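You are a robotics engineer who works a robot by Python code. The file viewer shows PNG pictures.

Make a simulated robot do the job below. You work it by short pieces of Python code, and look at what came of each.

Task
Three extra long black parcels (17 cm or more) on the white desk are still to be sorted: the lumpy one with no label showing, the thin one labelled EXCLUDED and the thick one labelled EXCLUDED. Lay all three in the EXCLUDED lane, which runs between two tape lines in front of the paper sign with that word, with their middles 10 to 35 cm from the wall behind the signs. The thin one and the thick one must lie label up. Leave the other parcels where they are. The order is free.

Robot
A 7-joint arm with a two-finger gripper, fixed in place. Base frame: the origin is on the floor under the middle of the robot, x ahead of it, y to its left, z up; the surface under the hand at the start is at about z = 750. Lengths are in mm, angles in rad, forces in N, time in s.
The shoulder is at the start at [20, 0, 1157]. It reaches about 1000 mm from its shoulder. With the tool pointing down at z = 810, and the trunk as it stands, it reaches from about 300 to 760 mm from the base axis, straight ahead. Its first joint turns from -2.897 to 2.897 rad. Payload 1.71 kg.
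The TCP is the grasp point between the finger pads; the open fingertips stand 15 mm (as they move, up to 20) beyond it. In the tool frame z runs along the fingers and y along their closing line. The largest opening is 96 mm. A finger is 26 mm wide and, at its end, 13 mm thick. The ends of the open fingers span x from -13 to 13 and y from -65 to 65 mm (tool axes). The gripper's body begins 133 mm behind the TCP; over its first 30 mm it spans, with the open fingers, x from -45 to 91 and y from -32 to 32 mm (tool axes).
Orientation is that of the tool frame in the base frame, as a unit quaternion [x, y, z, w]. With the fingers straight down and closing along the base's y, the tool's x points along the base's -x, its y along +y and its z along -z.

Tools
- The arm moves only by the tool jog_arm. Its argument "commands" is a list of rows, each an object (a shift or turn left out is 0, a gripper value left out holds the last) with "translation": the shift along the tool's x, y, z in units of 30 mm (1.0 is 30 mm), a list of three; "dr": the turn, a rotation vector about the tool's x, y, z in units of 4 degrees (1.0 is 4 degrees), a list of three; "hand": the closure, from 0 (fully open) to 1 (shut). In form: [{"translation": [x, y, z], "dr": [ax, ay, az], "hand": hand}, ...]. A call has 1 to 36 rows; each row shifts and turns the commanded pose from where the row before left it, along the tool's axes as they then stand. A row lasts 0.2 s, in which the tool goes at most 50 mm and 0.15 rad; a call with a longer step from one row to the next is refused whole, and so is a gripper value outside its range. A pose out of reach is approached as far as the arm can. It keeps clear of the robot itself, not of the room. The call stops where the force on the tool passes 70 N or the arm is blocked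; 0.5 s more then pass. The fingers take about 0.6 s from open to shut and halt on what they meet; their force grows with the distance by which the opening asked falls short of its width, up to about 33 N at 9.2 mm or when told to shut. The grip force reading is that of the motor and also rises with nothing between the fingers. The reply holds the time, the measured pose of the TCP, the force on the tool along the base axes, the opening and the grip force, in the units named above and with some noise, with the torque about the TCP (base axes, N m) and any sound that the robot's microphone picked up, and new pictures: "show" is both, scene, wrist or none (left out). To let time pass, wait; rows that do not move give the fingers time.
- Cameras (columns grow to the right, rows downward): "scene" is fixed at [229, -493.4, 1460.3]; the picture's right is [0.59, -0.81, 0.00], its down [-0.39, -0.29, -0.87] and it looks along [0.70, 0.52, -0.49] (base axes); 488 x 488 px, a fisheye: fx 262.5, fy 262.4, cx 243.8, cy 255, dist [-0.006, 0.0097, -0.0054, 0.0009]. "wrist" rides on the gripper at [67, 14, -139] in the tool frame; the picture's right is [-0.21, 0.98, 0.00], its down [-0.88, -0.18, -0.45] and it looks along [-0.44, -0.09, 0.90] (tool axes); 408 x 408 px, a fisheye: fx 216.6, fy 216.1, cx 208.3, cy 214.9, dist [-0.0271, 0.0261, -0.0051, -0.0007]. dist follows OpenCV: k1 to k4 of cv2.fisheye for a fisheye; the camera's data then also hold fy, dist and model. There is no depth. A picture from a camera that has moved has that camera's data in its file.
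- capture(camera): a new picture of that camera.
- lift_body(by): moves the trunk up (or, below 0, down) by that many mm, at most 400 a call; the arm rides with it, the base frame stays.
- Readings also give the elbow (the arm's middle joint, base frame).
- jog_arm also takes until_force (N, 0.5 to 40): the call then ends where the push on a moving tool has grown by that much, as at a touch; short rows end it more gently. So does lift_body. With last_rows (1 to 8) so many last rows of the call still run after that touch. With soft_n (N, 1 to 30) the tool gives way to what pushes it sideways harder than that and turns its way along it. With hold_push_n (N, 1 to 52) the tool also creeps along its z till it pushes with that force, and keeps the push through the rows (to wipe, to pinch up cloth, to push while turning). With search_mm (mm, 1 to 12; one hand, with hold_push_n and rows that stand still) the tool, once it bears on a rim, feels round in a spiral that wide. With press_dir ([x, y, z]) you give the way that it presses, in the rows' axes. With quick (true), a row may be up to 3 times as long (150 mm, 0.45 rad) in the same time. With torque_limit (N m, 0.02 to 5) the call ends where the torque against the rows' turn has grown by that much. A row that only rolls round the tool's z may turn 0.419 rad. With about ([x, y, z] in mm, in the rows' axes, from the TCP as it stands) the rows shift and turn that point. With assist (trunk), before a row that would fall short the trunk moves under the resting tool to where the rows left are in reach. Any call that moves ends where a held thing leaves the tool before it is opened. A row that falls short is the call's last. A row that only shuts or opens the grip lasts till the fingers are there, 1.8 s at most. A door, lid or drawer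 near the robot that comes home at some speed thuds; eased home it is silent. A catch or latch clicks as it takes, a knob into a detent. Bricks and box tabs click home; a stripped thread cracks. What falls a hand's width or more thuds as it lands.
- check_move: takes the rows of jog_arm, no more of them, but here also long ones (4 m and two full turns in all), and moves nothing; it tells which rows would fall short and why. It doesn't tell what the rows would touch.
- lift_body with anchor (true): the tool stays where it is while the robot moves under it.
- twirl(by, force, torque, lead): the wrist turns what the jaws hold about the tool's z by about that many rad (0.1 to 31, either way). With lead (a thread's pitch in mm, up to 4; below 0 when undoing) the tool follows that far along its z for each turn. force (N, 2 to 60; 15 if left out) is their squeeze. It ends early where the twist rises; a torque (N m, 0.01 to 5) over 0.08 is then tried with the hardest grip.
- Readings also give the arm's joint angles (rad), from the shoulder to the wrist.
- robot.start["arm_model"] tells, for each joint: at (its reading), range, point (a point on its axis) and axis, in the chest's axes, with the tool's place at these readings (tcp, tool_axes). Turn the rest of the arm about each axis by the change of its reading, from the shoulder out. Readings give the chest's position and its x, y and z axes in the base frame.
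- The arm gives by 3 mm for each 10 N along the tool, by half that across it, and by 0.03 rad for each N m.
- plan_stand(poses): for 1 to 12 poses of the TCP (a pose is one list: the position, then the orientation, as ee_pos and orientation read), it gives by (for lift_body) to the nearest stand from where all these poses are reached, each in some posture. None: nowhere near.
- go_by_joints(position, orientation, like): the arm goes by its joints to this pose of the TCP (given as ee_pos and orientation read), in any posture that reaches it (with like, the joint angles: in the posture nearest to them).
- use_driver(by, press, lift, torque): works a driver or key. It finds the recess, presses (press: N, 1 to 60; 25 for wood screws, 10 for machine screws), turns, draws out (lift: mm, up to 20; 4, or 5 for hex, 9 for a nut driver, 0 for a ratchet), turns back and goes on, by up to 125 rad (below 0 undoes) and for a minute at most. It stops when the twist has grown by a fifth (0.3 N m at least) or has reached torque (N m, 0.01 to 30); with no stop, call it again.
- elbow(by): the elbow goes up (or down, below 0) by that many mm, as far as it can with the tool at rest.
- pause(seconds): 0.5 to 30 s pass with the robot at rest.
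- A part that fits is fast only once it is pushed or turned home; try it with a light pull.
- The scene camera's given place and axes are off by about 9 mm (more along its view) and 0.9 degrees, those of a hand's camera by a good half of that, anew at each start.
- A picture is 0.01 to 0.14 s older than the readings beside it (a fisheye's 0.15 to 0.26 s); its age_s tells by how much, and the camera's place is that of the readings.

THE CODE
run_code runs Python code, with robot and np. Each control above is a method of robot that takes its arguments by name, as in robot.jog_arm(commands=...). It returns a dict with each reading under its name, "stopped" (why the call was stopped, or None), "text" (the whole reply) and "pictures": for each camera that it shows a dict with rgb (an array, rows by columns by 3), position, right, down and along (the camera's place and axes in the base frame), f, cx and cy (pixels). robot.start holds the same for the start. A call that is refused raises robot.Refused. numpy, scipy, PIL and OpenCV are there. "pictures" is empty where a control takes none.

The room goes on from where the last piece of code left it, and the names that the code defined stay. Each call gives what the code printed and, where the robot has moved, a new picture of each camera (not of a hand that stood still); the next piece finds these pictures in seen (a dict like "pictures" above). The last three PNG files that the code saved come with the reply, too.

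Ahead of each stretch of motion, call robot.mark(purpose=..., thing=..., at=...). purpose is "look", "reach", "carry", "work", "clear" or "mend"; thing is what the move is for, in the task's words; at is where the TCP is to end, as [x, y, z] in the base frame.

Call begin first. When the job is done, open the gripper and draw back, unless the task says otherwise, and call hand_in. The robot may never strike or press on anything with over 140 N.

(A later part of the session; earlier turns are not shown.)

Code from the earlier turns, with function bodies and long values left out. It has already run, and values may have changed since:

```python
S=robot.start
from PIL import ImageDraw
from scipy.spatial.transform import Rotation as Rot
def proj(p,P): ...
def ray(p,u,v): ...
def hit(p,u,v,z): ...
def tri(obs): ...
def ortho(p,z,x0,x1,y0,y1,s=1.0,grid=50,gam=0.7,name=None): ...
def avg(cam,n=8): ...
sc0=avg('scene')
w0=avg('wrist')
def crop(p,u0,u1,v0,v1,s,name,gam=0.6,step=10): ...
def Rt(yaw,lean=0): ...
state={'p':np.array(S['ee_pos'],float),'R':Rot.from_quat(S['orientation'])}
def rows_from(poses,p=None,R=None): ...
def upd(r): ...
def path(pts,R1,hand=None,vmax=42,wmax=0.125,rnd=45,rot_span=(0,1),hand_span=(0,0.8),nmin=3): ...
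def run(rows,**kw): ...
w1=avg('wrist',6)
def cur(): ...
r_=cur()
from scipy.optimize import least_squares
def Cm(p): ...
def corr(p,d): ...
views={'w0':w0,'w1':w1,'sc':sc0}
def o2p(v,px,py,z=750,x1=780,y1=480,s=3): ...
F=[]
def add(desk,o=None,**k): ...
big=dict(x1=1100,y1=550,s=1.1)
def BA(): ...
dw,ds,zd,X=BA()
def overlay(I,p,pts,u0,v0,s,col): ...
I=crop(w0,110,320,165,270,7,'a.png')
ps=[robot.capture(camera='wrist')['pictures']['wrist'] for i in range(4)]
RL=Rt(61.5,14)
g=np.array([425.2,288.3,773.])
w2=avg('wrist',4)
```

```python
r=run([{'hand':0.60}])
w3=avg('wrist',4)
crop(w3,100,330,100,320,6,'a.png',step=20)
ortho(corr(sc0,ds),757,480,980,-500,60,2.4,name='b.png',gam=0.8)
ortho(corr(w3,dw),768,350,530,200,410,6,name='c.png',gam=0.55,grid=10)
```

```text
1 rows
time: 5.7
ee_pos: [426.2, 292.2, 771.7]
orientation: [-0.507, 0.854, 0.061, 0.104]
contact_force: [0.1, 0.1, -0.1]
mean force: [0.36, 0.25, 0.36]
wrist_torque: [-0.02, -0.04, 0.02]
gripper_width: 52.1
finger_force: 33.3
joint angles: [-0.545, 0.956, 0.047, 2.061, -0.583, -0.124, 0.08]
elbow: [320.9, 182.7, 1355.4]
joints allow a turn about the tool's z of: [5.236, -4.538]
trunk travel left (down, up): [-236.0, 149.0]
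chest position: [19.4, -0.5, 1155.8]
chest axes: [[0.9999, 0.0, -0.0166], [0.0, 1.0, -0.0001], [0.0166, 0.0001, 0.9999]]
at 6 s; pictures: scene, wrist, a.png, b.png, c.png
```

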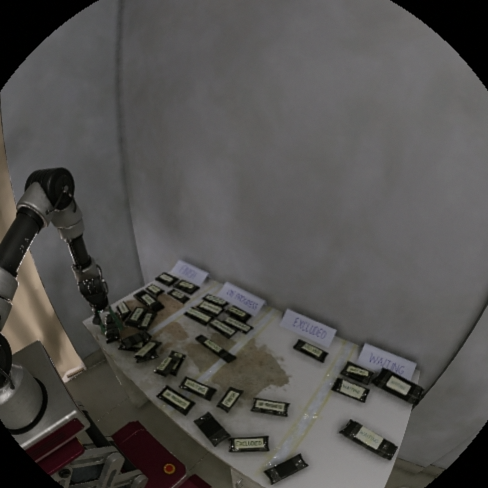

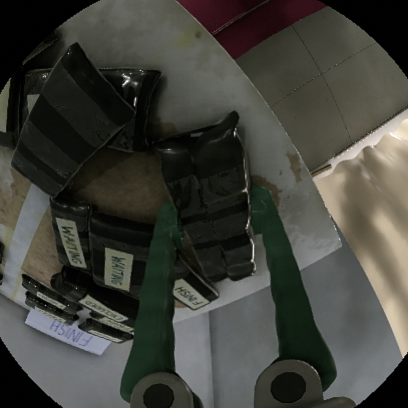

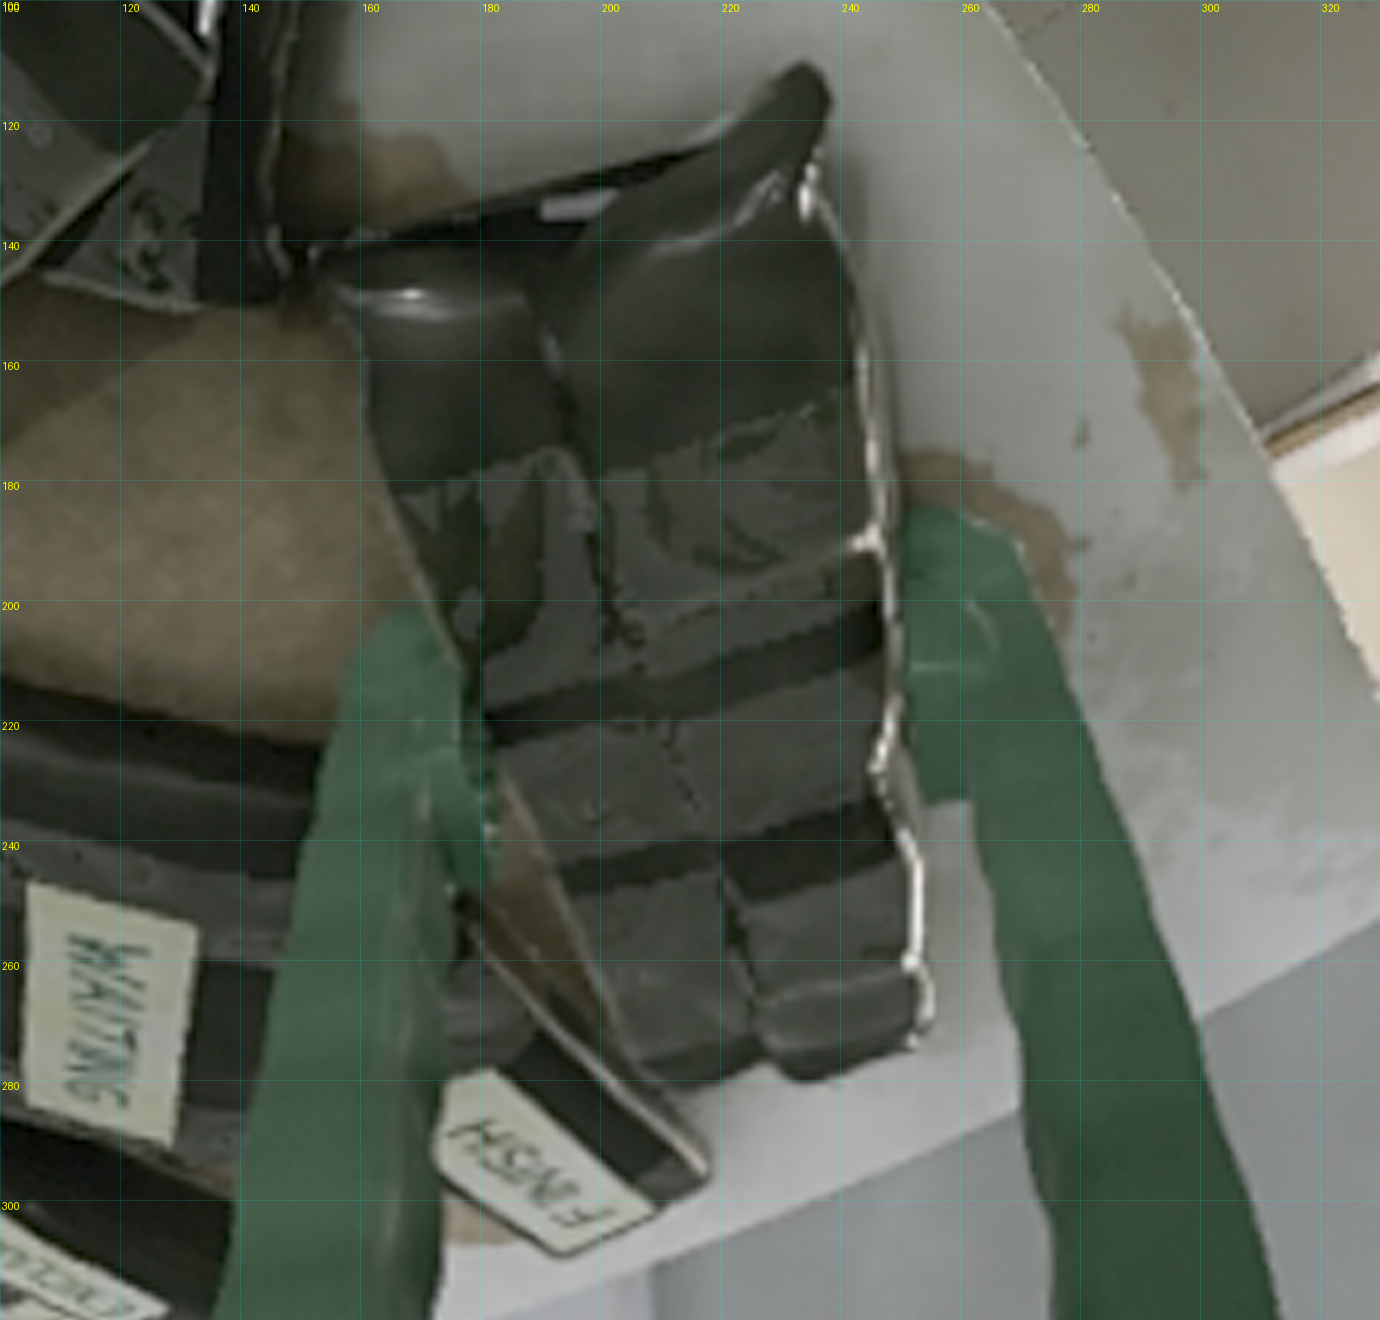

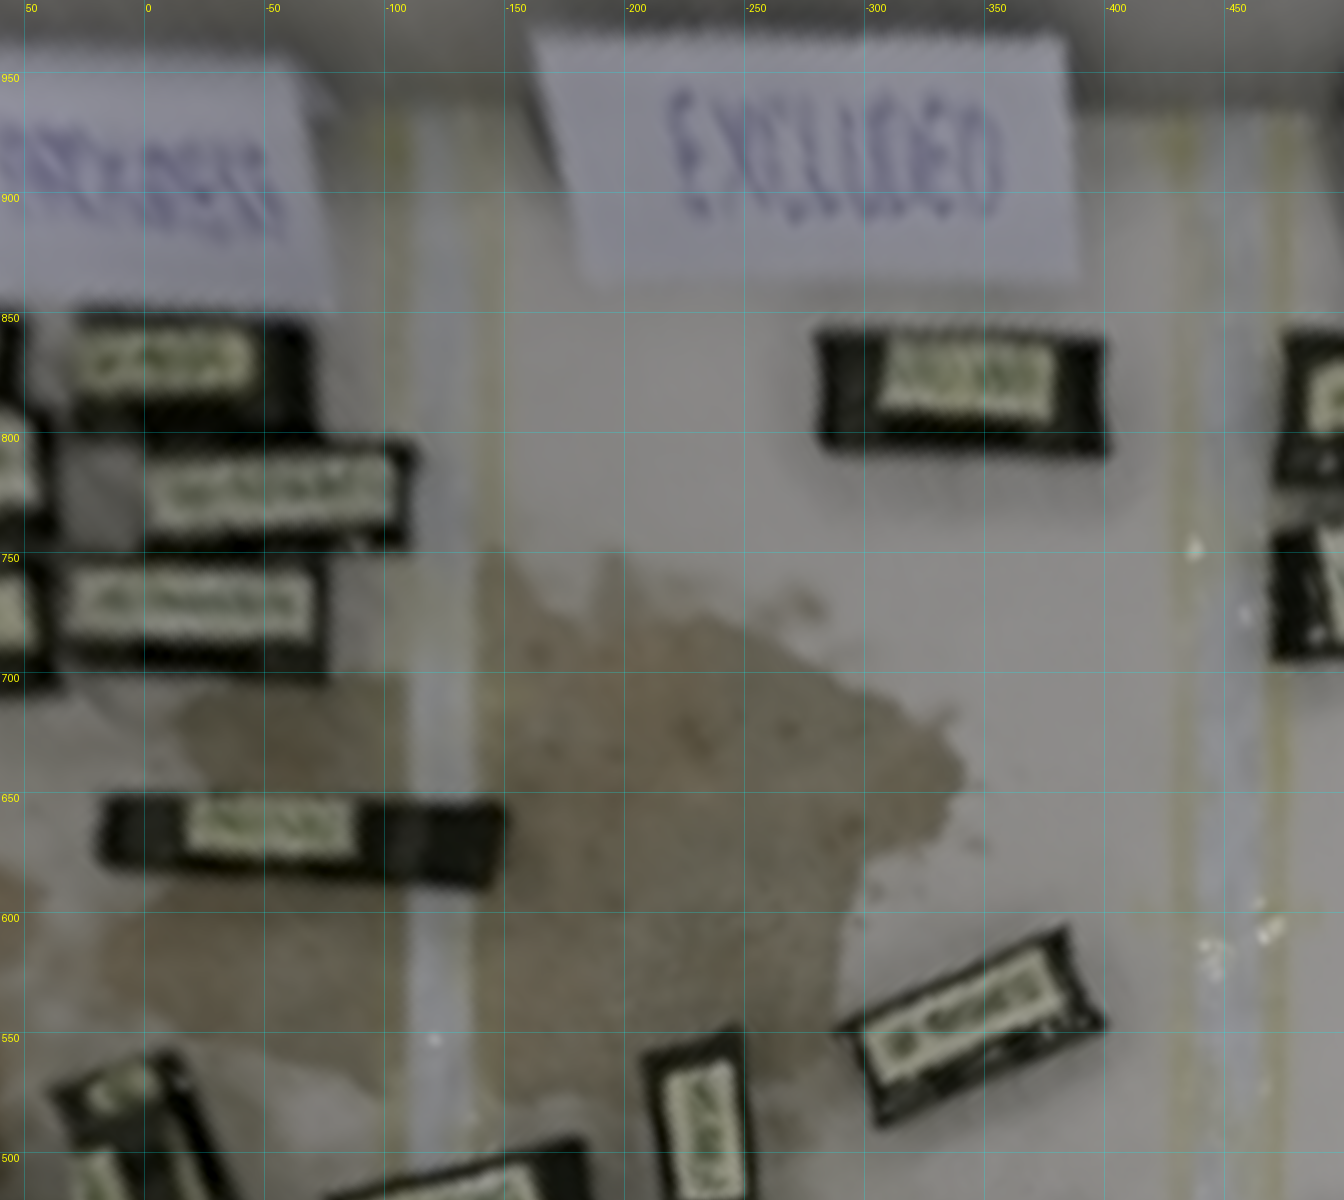

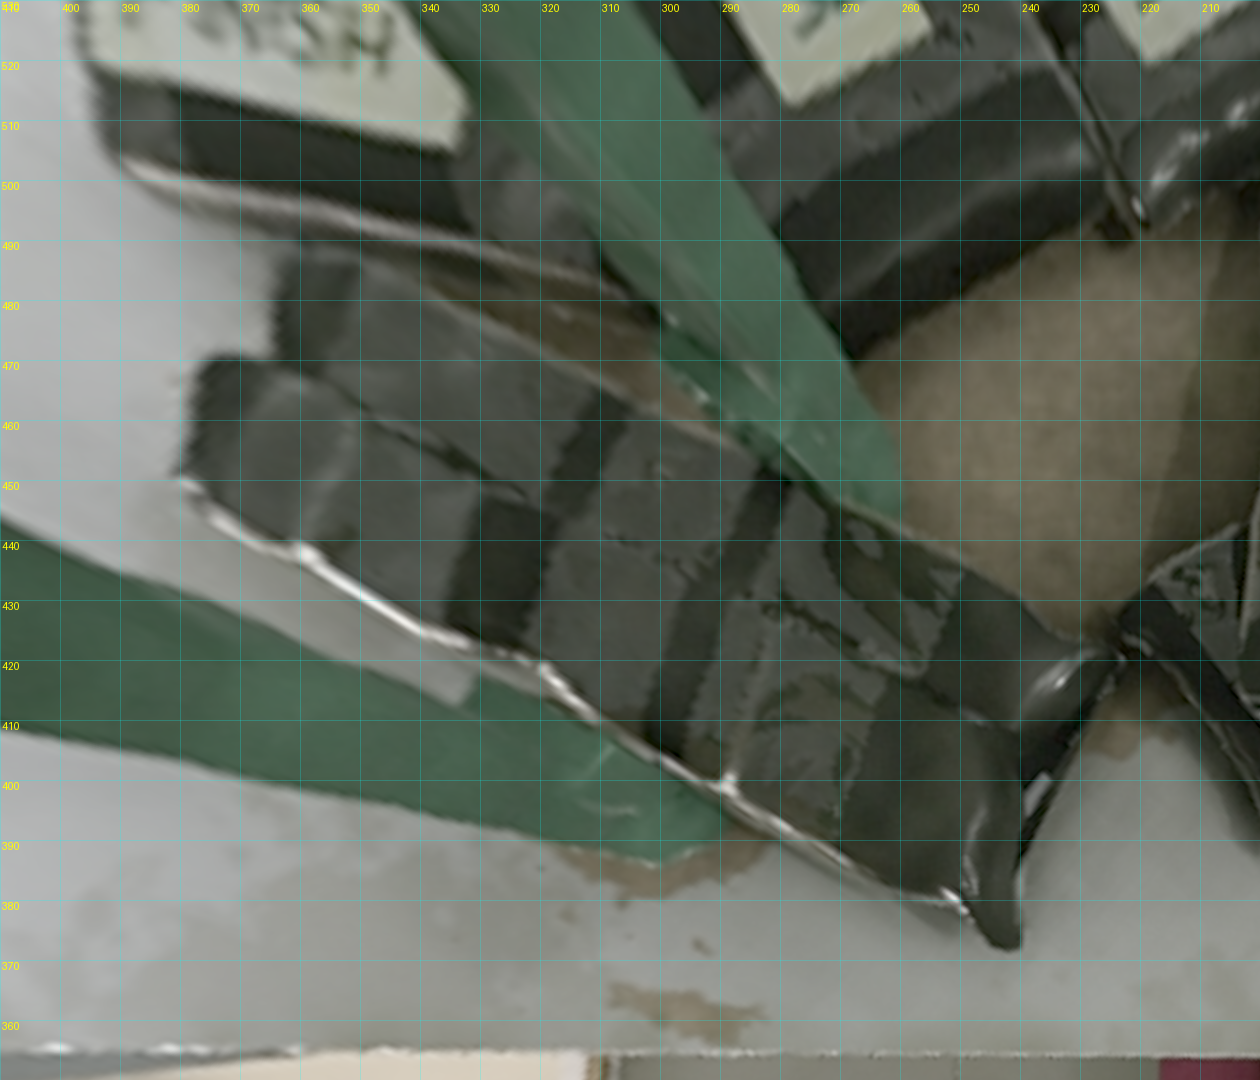

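```python
def upd(r):
    state['mp']=np.array(r['ee_pos'],float);state['mR']=Rot.from_quat(r['orientation']);state['w']=r['gripper_width']
def run(rows,**kw):
    r=robot.jog_arm(commands=rows,**kw);upd(r)
    for q in rows:
        if 'hand' in q: state['h']=q['hand']
        state['p']=state['p']+state['R'].apply(np.array(q.get('translation',[0,0,0]))*30.)
        state['R']=state['R']*Rot.from_rotvec(np.radians(4*np.array(q.get('dr',[0,0,0]),float)))
    if r['stopped']: state['p']=state['mp'].copy();state['R']=state['mR']
    print(len(rows),'rows; stopped:',r['stopped'],'; cmd',state['p'].round(1),'rot err',np.degrees((state['mR']*state['R'].inv()).as_rotvec()).round(2));print(r['text']);return r
state['p']=np.array([426.6,291.7,771.7]);state['R']=Rt(61.5,14)
dest=np.array([683,-350,772.])
rows=path([[426.6,291.7,870],[683,-350,870],[683,-350,797]],Rt(0,14),vmax=46,rot_span=(0.08,0.9))
print(robot.check_move(commands=rows)['text'])
robot.mark(purpose='carry',thing='lumpy parcel with no label',at=dest.tolist())
r=run(rows)
w4=avg('wrist',4);sc4=avg('scene',4)
crop(w4,100,330,100,320,6,'a.png',step=20)
ortho(corr(w4,dw),750,480,980,-500,60,2.4,name='b.png',gam=0.8)
ortho(corr(sc4,ds),757,300,1000,-500,500,1.4,name='c.png',gam=0.8)
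```

```text
every row is in reach
21 rows; stopped: None ; cmd [ 683. -350.  797.] rot err [-0.26 -0.25  0.2 ]
time: 11.0
ee_pos: [687.9, -350.8, 798.4]
orientation: [-0.002, 0.992, -0.002, 0.124]
contact_force: [0.4, -0.1, -1.0]
wrist_torque: [0.01, 0.02, 0.01]
gripper_width: 52.1
finger_force: 32.6
joint angles: [0.731, 1.312, 0.452, 0.981, -0.442, 0.698, -0.346]
elbow: [329.7, -251.4, 1225.2]
joints allow a turn about the tool's z of: [3.84, -2.793]
trunk travel left (down, up): [-236.0, 149.0]
chest position: [19.6, -0.7, 1156.3]
chest axes: [[0.9999, 0.0, -0.0168], [0.0, 1.0, 0.0001], [0.0168, -0.0001, 0.9999]]
at 11 s; pictures: scene, wrist, a.png, b.png, c.png
```

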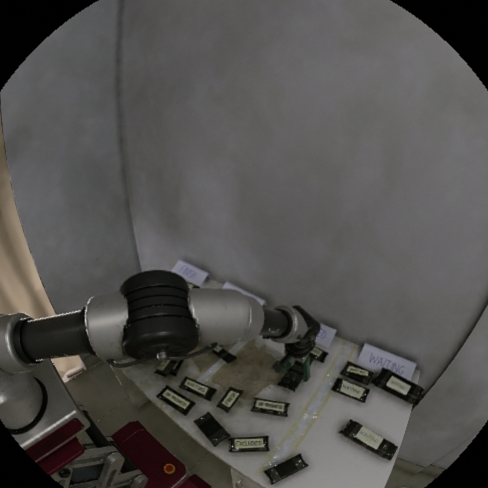

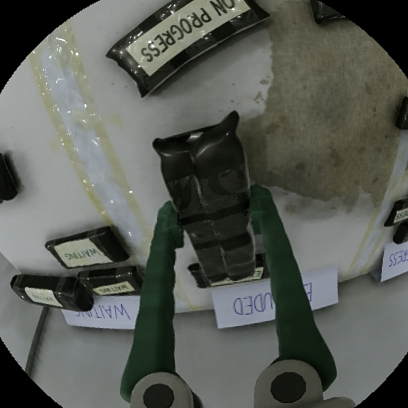

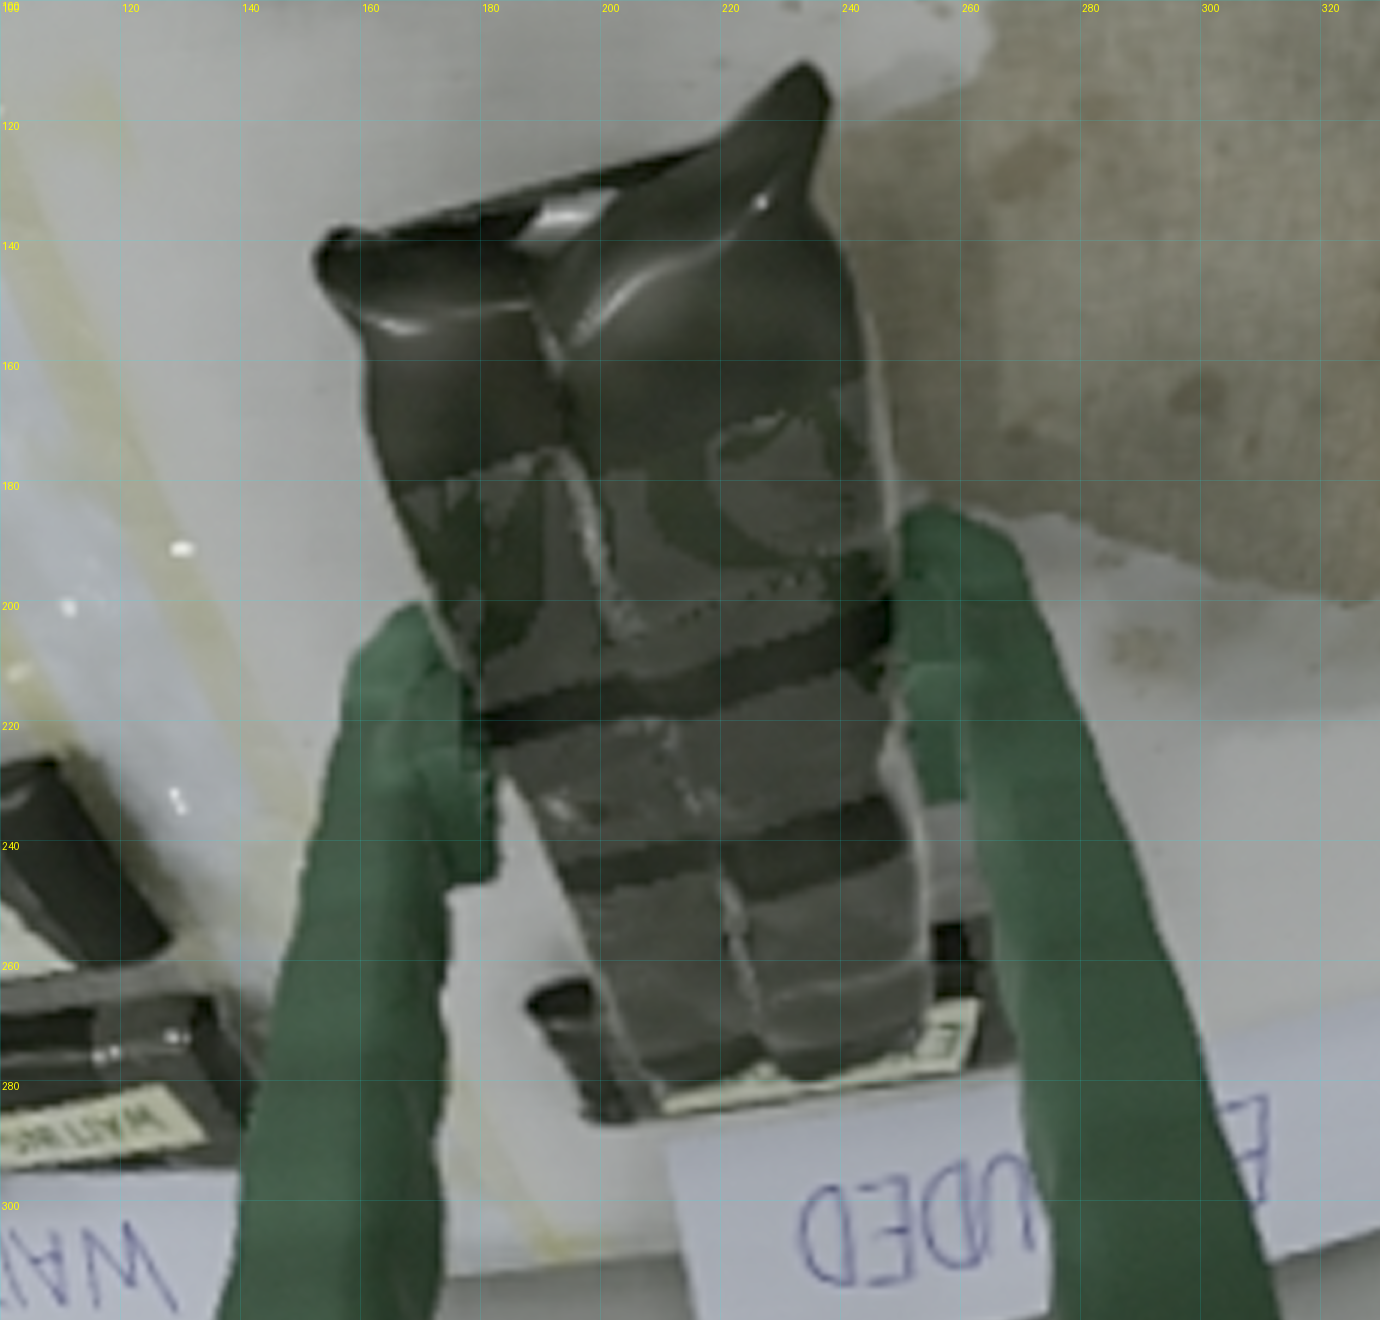

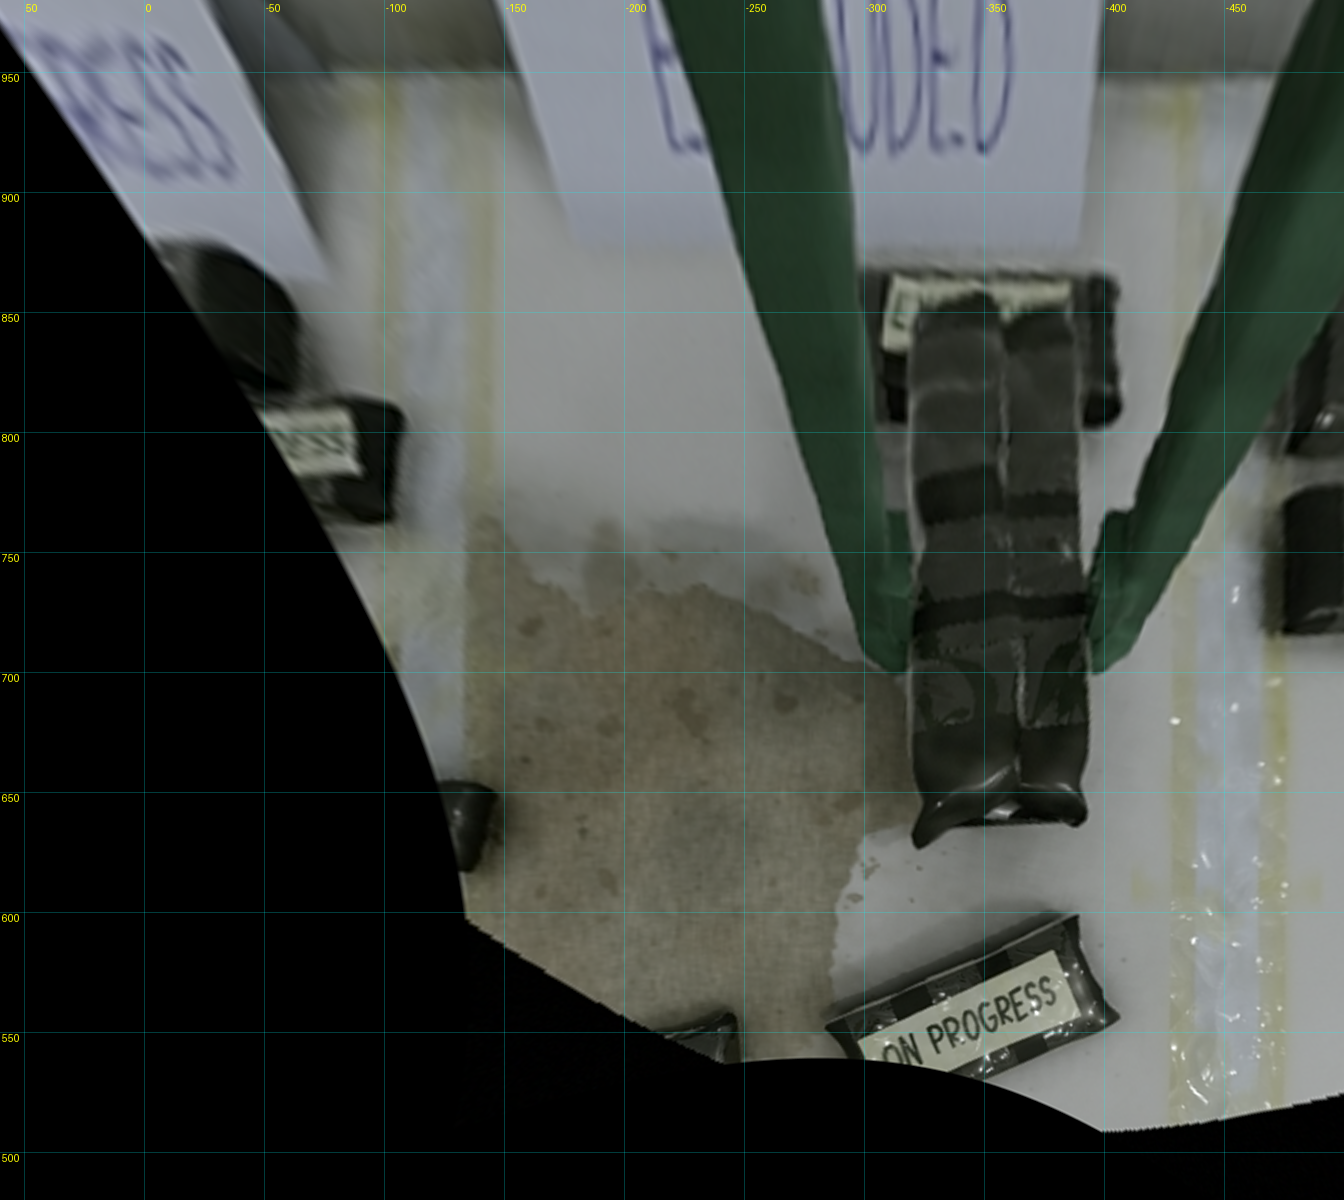

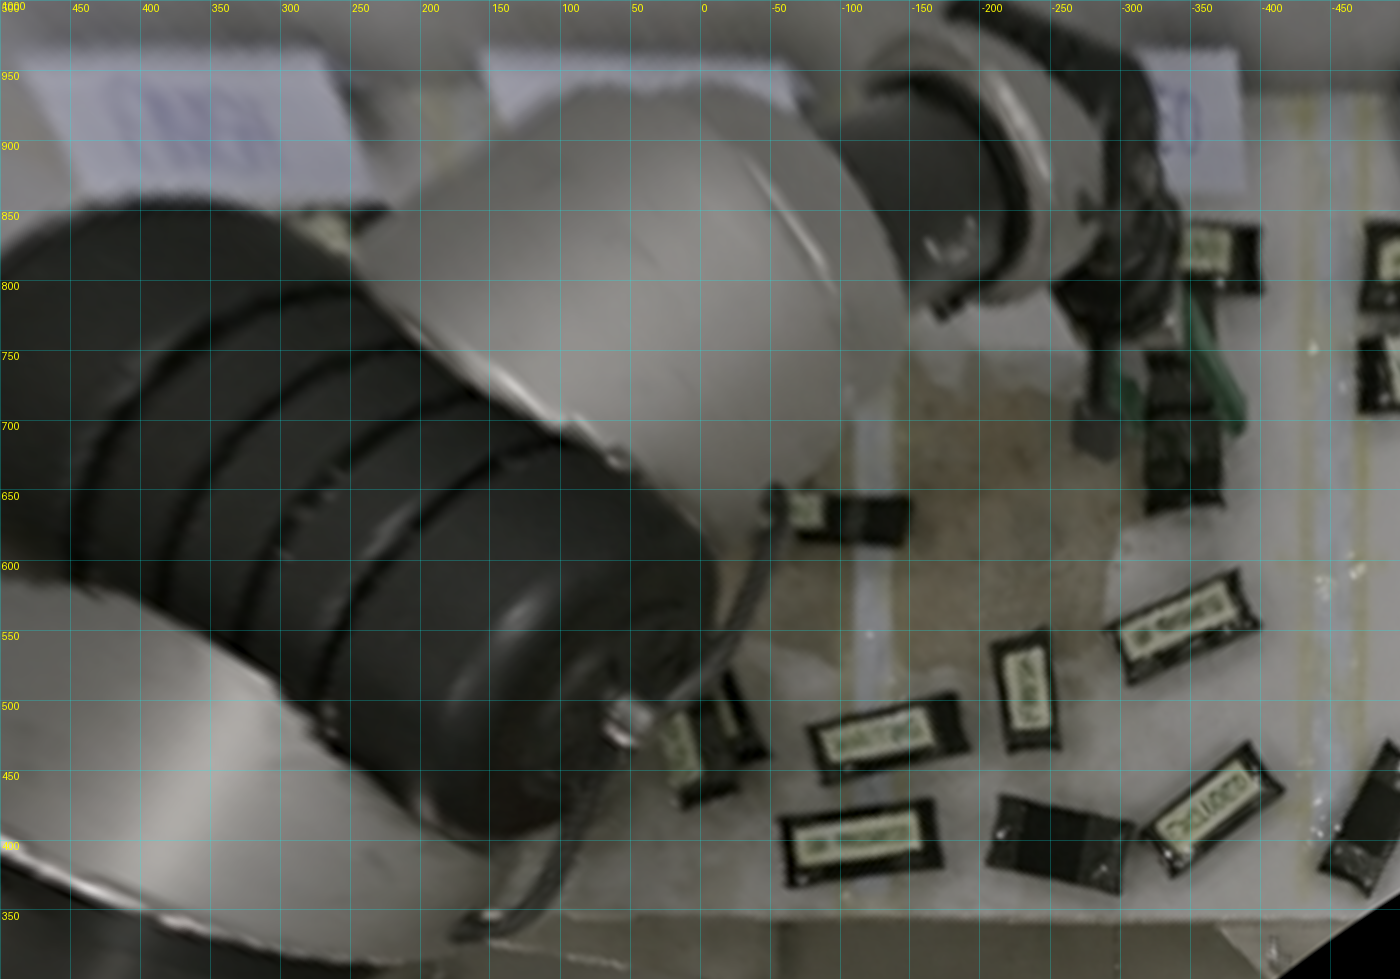

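```python
robot.mark(purpose='carry',thing='lumpy parcel with no label',at=[686,-351,771])
r=run(path([state['p']+[-2,0,-27.5]],Rt(0,14),vmax=12),until_force=4)
w5=avg('wrist',4)
crop(w5,100,330,100,320,6,'a.png',step=20)
```

```text
4 rows; stopped: None ; cmd [ 681.  -350.   769.5] rot err [-0.03 -0.14  0.23]
time: 12.6
ee_pos: [683.4, -351.9, 771.7]
orientation: [-0.002, 0.992, 0.0, 0.123]
contact_force: [-0.1, -0.3, -0.7]
wrist_torque: [-0.01, -0.02, -0.04]
gripper_width: 52.1
finger_force: 32.6
joint angles: [0.728, 1.36, 0.443, 0.956, -0.442, 0.675, -0.356]
elbow: [331.1, -255.1, 1207.8]
joints allow a turn about the tool's z of: [3.84, -2.793]
trunk travel left (down, up): [-236.0, 149.0]
chest position: [19.5, -0.7, 1156.3]
chest axes: [[0.9999, 0.0, -0.0167], [0.0, 1.0, 0.0001], [0.0167, -0.0001, 0.9999]]
at 13 s; pictures: scene, wrist, a.png
```

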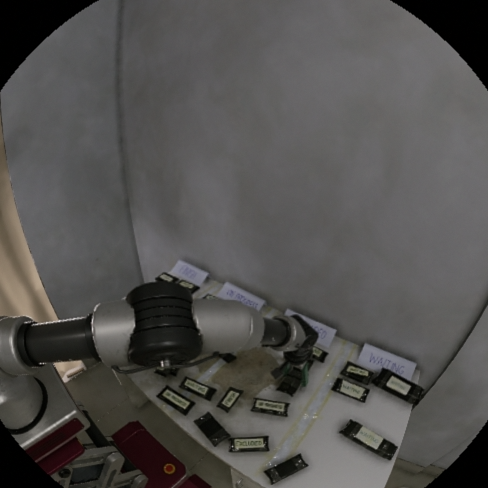

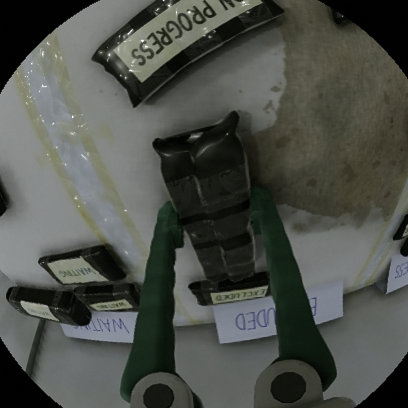

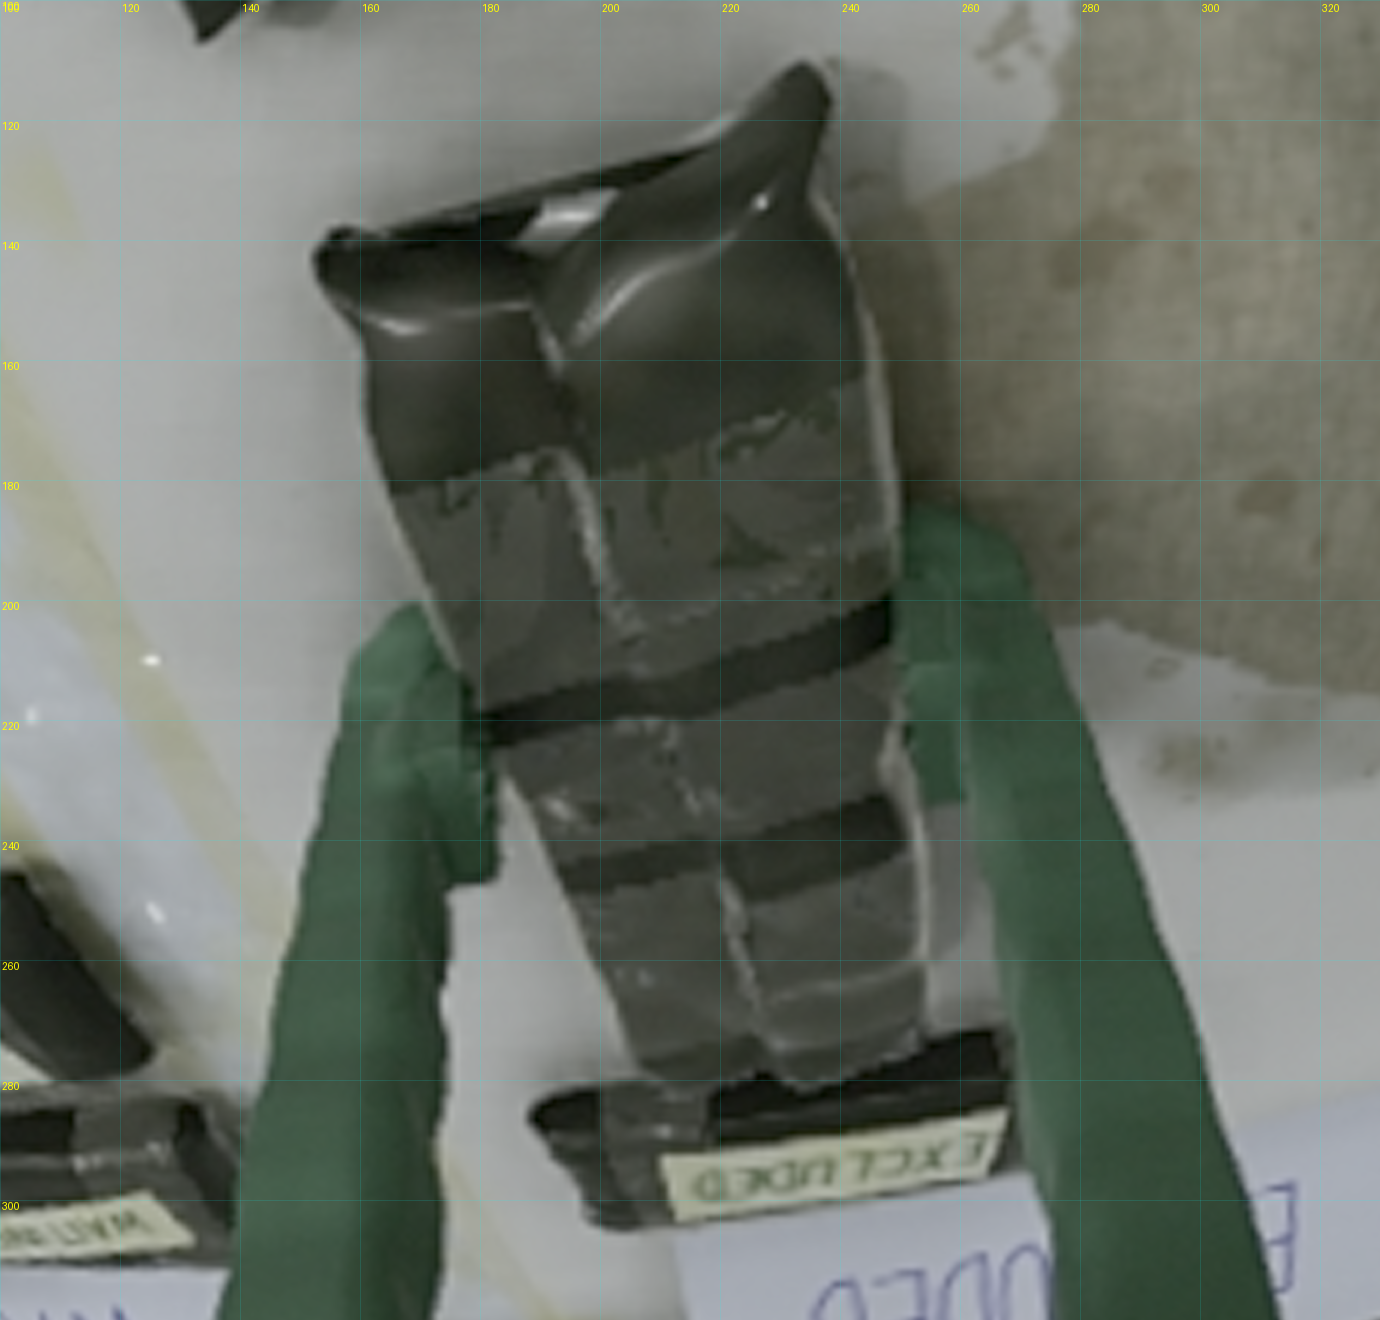

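```python
robot.mark(purpose='clear',thing='lumpy parcel with no label',at=[683,-352,771])
r=run(rows_from([(state['p']+[0,0,-0.8],state['R'],0.45),(state['p']+[0,0,-0.8],state['R'],0.32)]))
assert state['w']>60
RT=Rt(87,12)
g=np.array([631,320,775.]);pre=g-RT.apply([0,0,1])*70
rows=path([[678,-350,870],[pre[0],pre[1]-10,880],pre],RT,vmax=46,rot_span=(0.08,0.93))
print(robot.check_move(commands=rows)['text'])
robot.mark(purpose='reach',thing='thick parcel labelled EXCLUDED',at=g.tolist())
r=run(rows)
w6=avg('wrist',6);sc6=avg('scene',4)
crop(w6,40,380,40,380,4,'a.png',step=20)
ortho(corr(w6,dw),778,550,730,210,430,6,name='b.png',gam=0.55,grid=10)
ortho(corr(sc6,ds),762,300,1000,-500,500,1.4,name='c.png',gam=0.8)
```

```text
2 rows; stopped: None ; cmd [ 681.  -350.   768.7] rot err [-0.03 -0.14  0.23]
time: 13.1
ee_pos: [684.2, -351.3, 770.0]
orientation: [-0.002, 0.992, 0.0, 0.123]
contact_force: [0.2, 0.1, 0.5]
wrist_torque: [-0.01, -0.01, -0.01]
gripper_width: 65.4
finger_force: 0.0
joint angles: [0.726, 1.36, 0.443, 0.958, -0.442, 0.675, -0.353]
elbow: [330.5, -254.2, 1209.3]
joints allow a turn about the tool's z of: [3.84, -2.793]
trunk travel left (down, up): [-236.0, 149.0]
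chest position: [19.5, -0.7, 1156.3]
chest axes: [[0.9999, 0.0, -0.0167], [0.0, 1.0, 0.0001], [0.0167, -0.0001, 0.9999]]
every row is in reach
20 rows; stopped: None ; cmd [630.2 305.5 843.5] rot err [-0.07 -0.24 -0.12]
time: 17.6
ee_pos: [633.4, 304.7, 844.8]
orientation: [-0.684, 0.722, 0.07, 0.077]
contact_force: [-0.4, 0.3, 0.9]
wrist_torque: [0.02, -0.01, 0.0]
gripper_width: 65.4
finger_force: 0.0
joint angles: [-0.026, 1.216, 0.747, 1.253, -0.721, 0.815, -0.702]
elbow: [404.4, 38.0, 1266.5]
joints allow a turn about the tool's z of: [4.712, -2.443]
trunk travel left (down, up): [-236.0, 149.0]
chest position: [19.5, -0.7, 1155.5]
chest axes: [[0.9999, 0.0, -0.0167], [0.0, 1.0, 0.0001], [0.0167, -0.0001, 0.9999]]
at 18 s; pictures: scene, wrist, a.png, b.png, c.png
```

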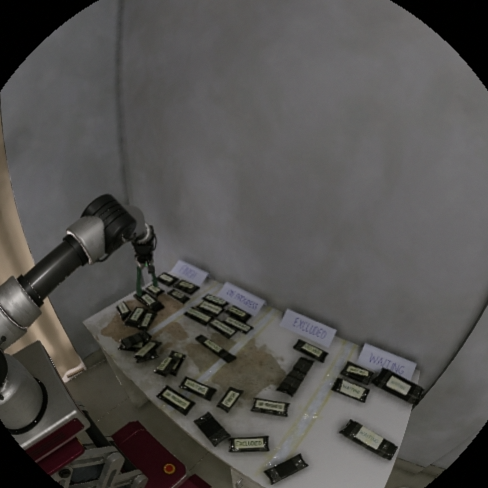

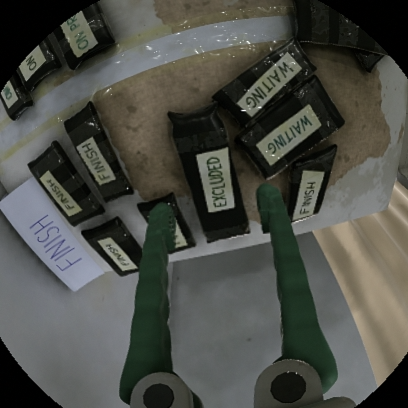

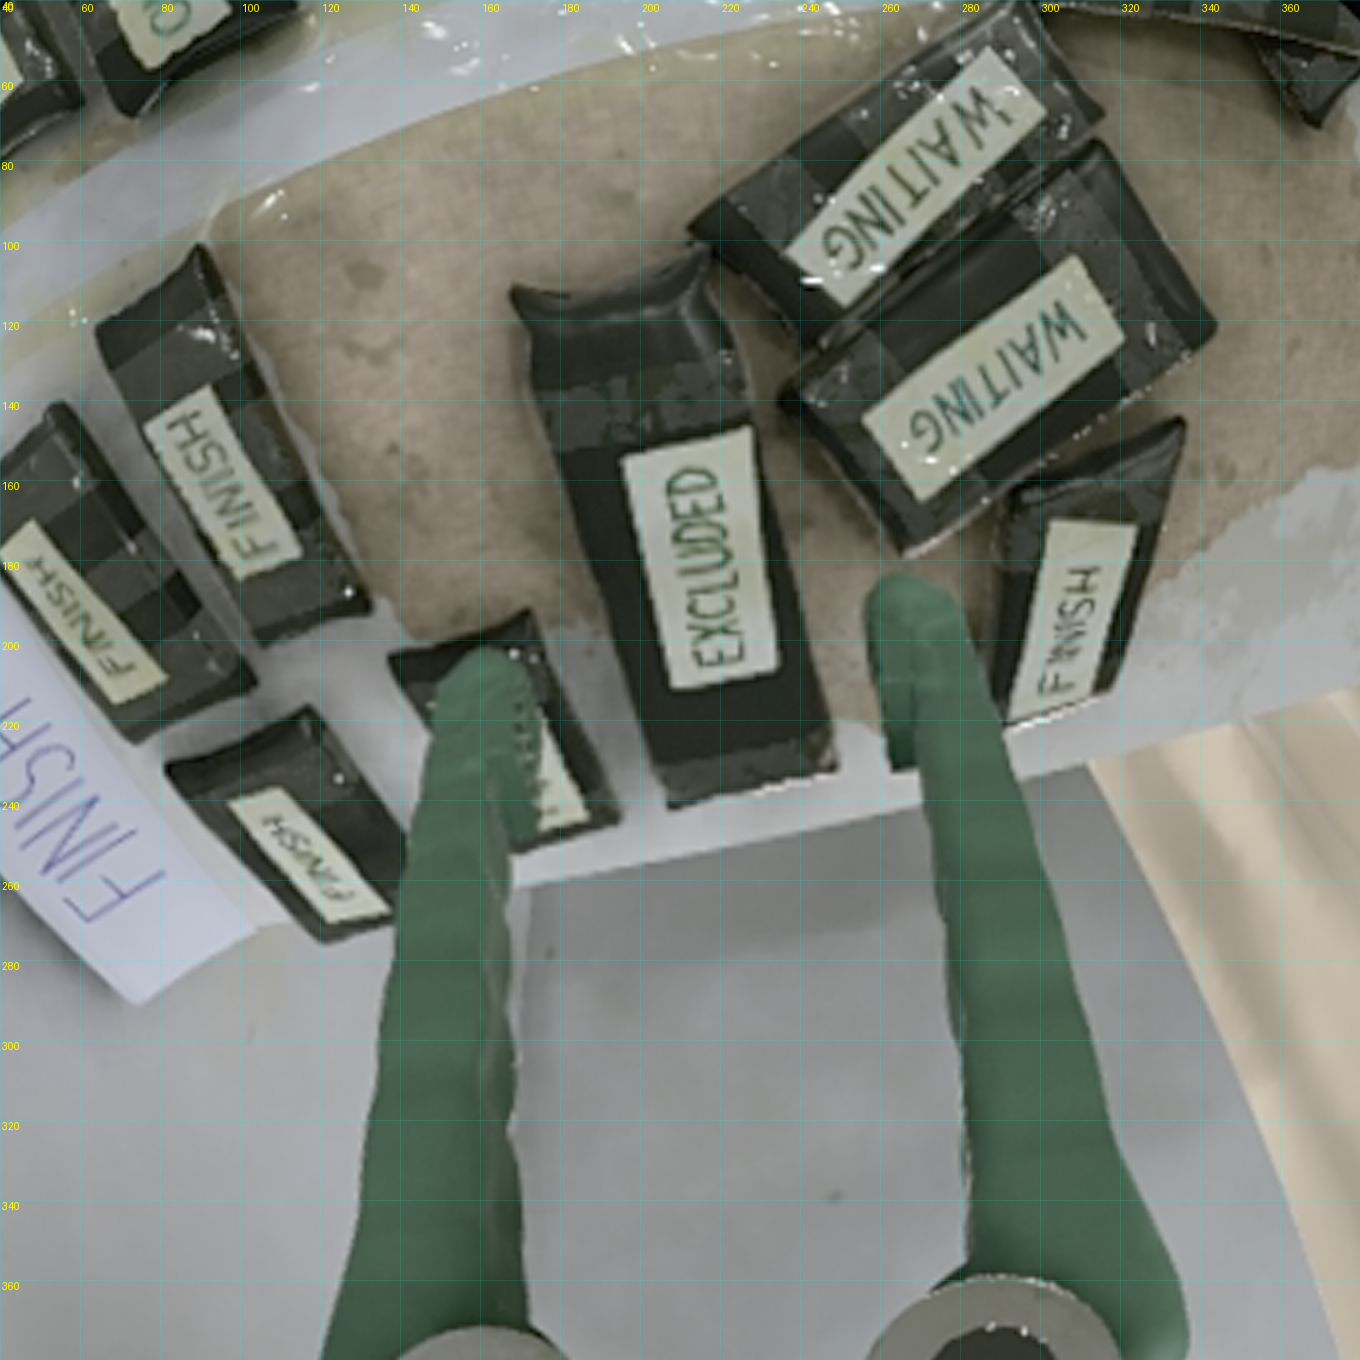

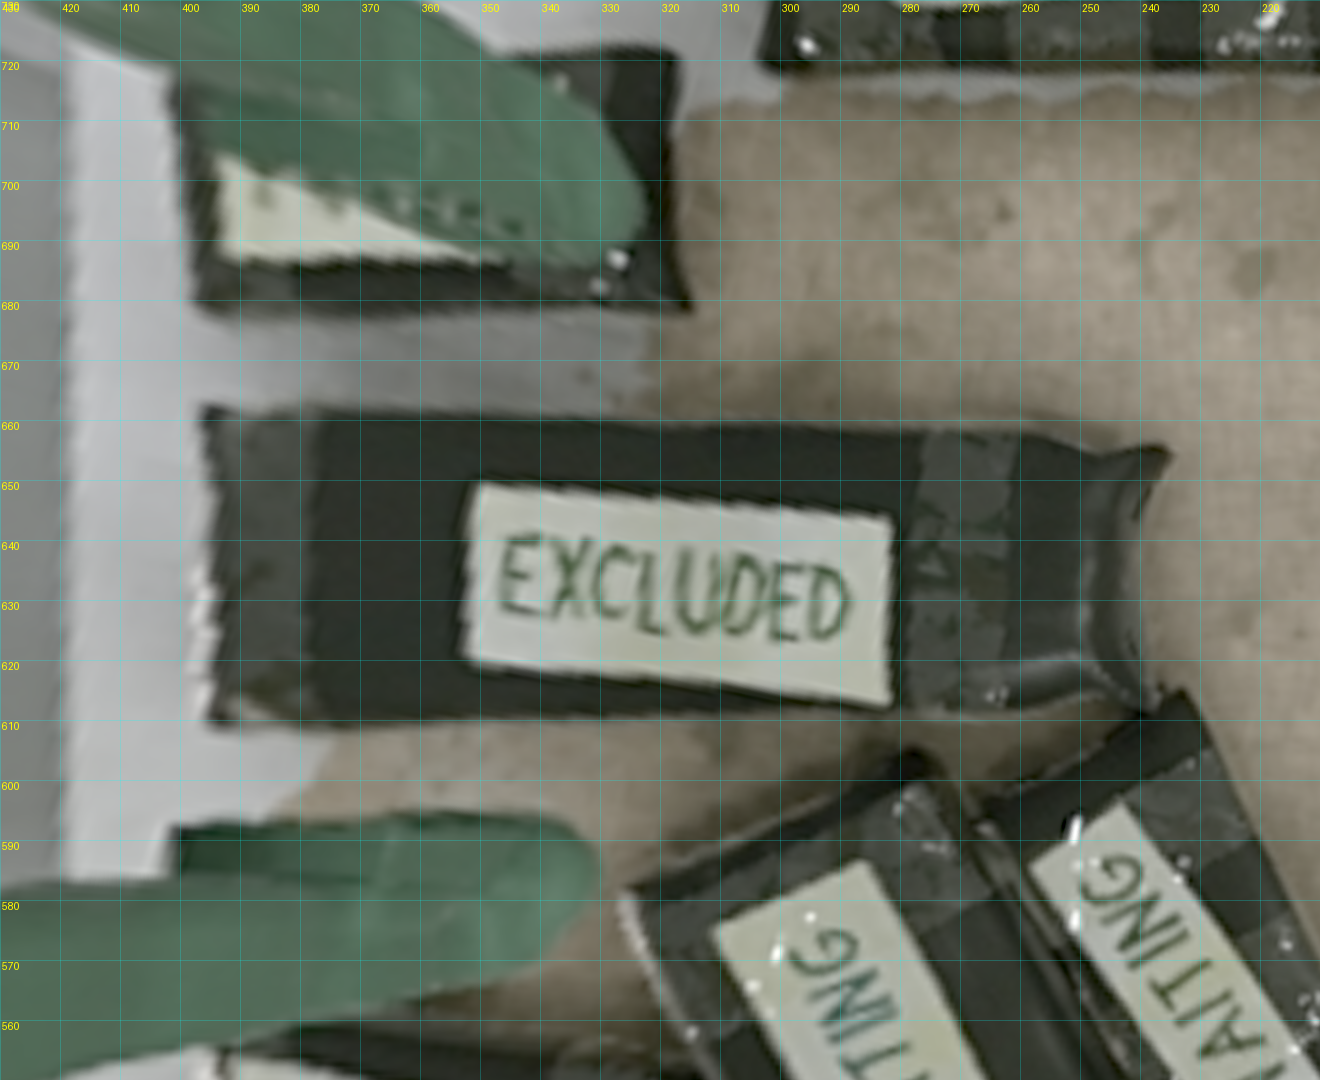

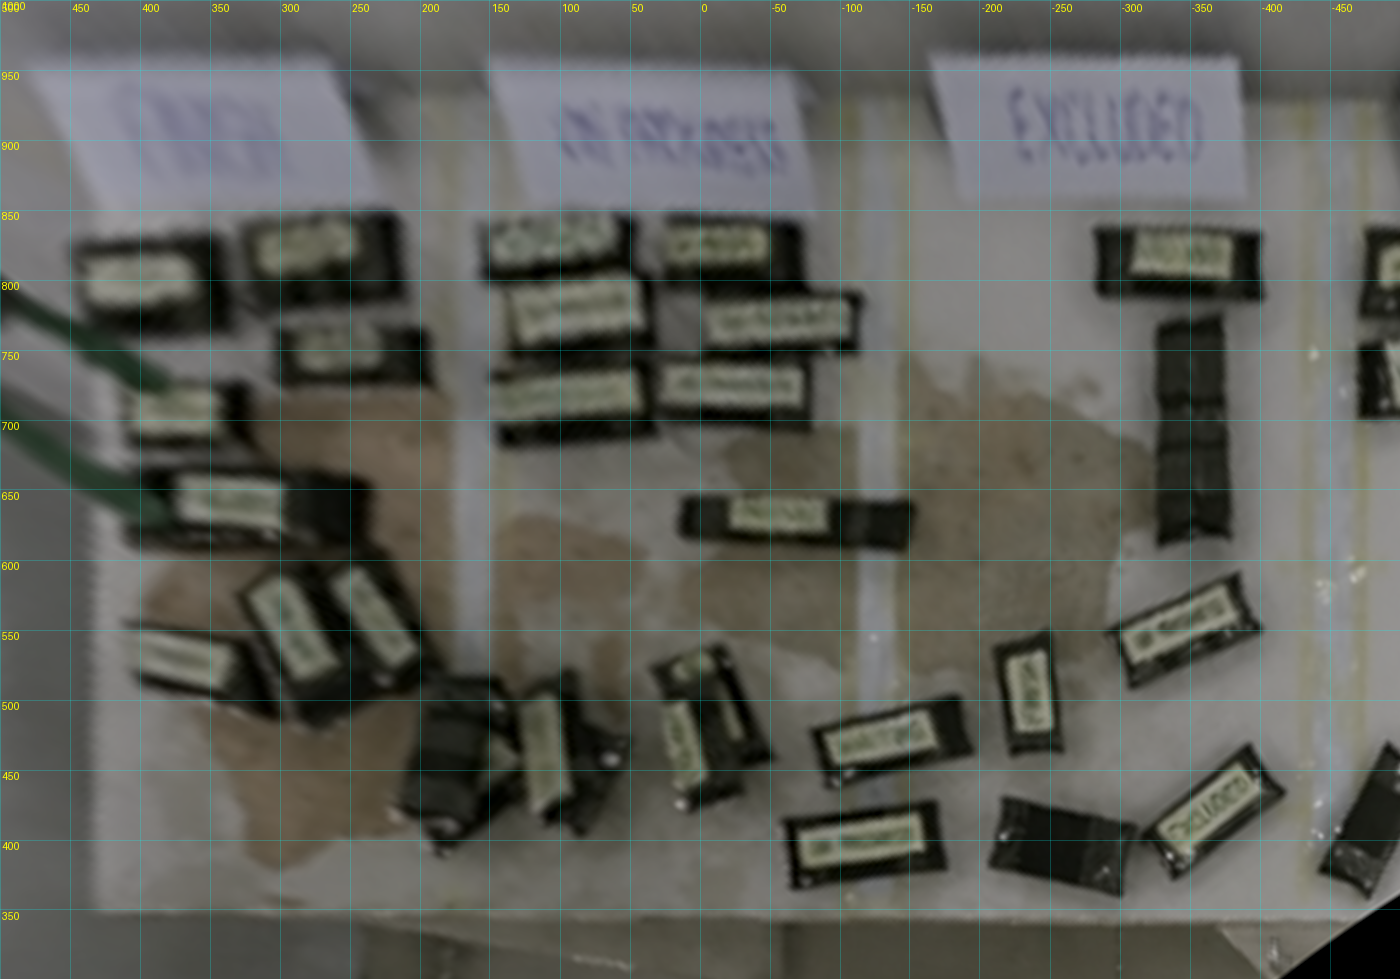

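```python
RT=Rt(89.7,12)
robot.mark(purpose='reach',thing='thick parcel labelled EXCLUDED',at=[635.5,317,776])
r=run(path([[633,317.5,775]],RT,hand=0.36,vmax=20,hand_span=(0,0.05),rot_span=(0,0.5)))
w7=avg('wrist',4)
crop(w7,100,330,90,310,6,'a.png',step=20)
```

```text
6 rows; stopped: None ; cmd [633.  317.5 775. ] rot err [-0.06 -0.06  0.13]
time: 19.4
ee_pos: [635.5, 314.6, 775.6]
orientation: [-0.702, 0.704, 0.073, 0.074]
contact_force: [-0.4, 0.3, -0.2]
wrist_torque: [0.01, 0.03, -0.01]
gripper_width: 61.2
finger_force: 0.0
joint angles: [-0.077, 1.354, 0.714, 1.145, -0.745, 0.778, -0.775]
elbow: [414.6, 53.8, 1215.2]
joints allow a turn about the tool's z of: [4.538, -2.269]
trunk travel left (down, up): [-236.0, 149.0]
chest position: [19.5, -0.5, 1155.5]
chest axes: [[0.9999, 0.0, -0.0167], [0.0, 1.0, -0.0001], [0.0167, 0.0001, 0.9999]]
at 19 s; pictures: scene, wrist, a.png
```

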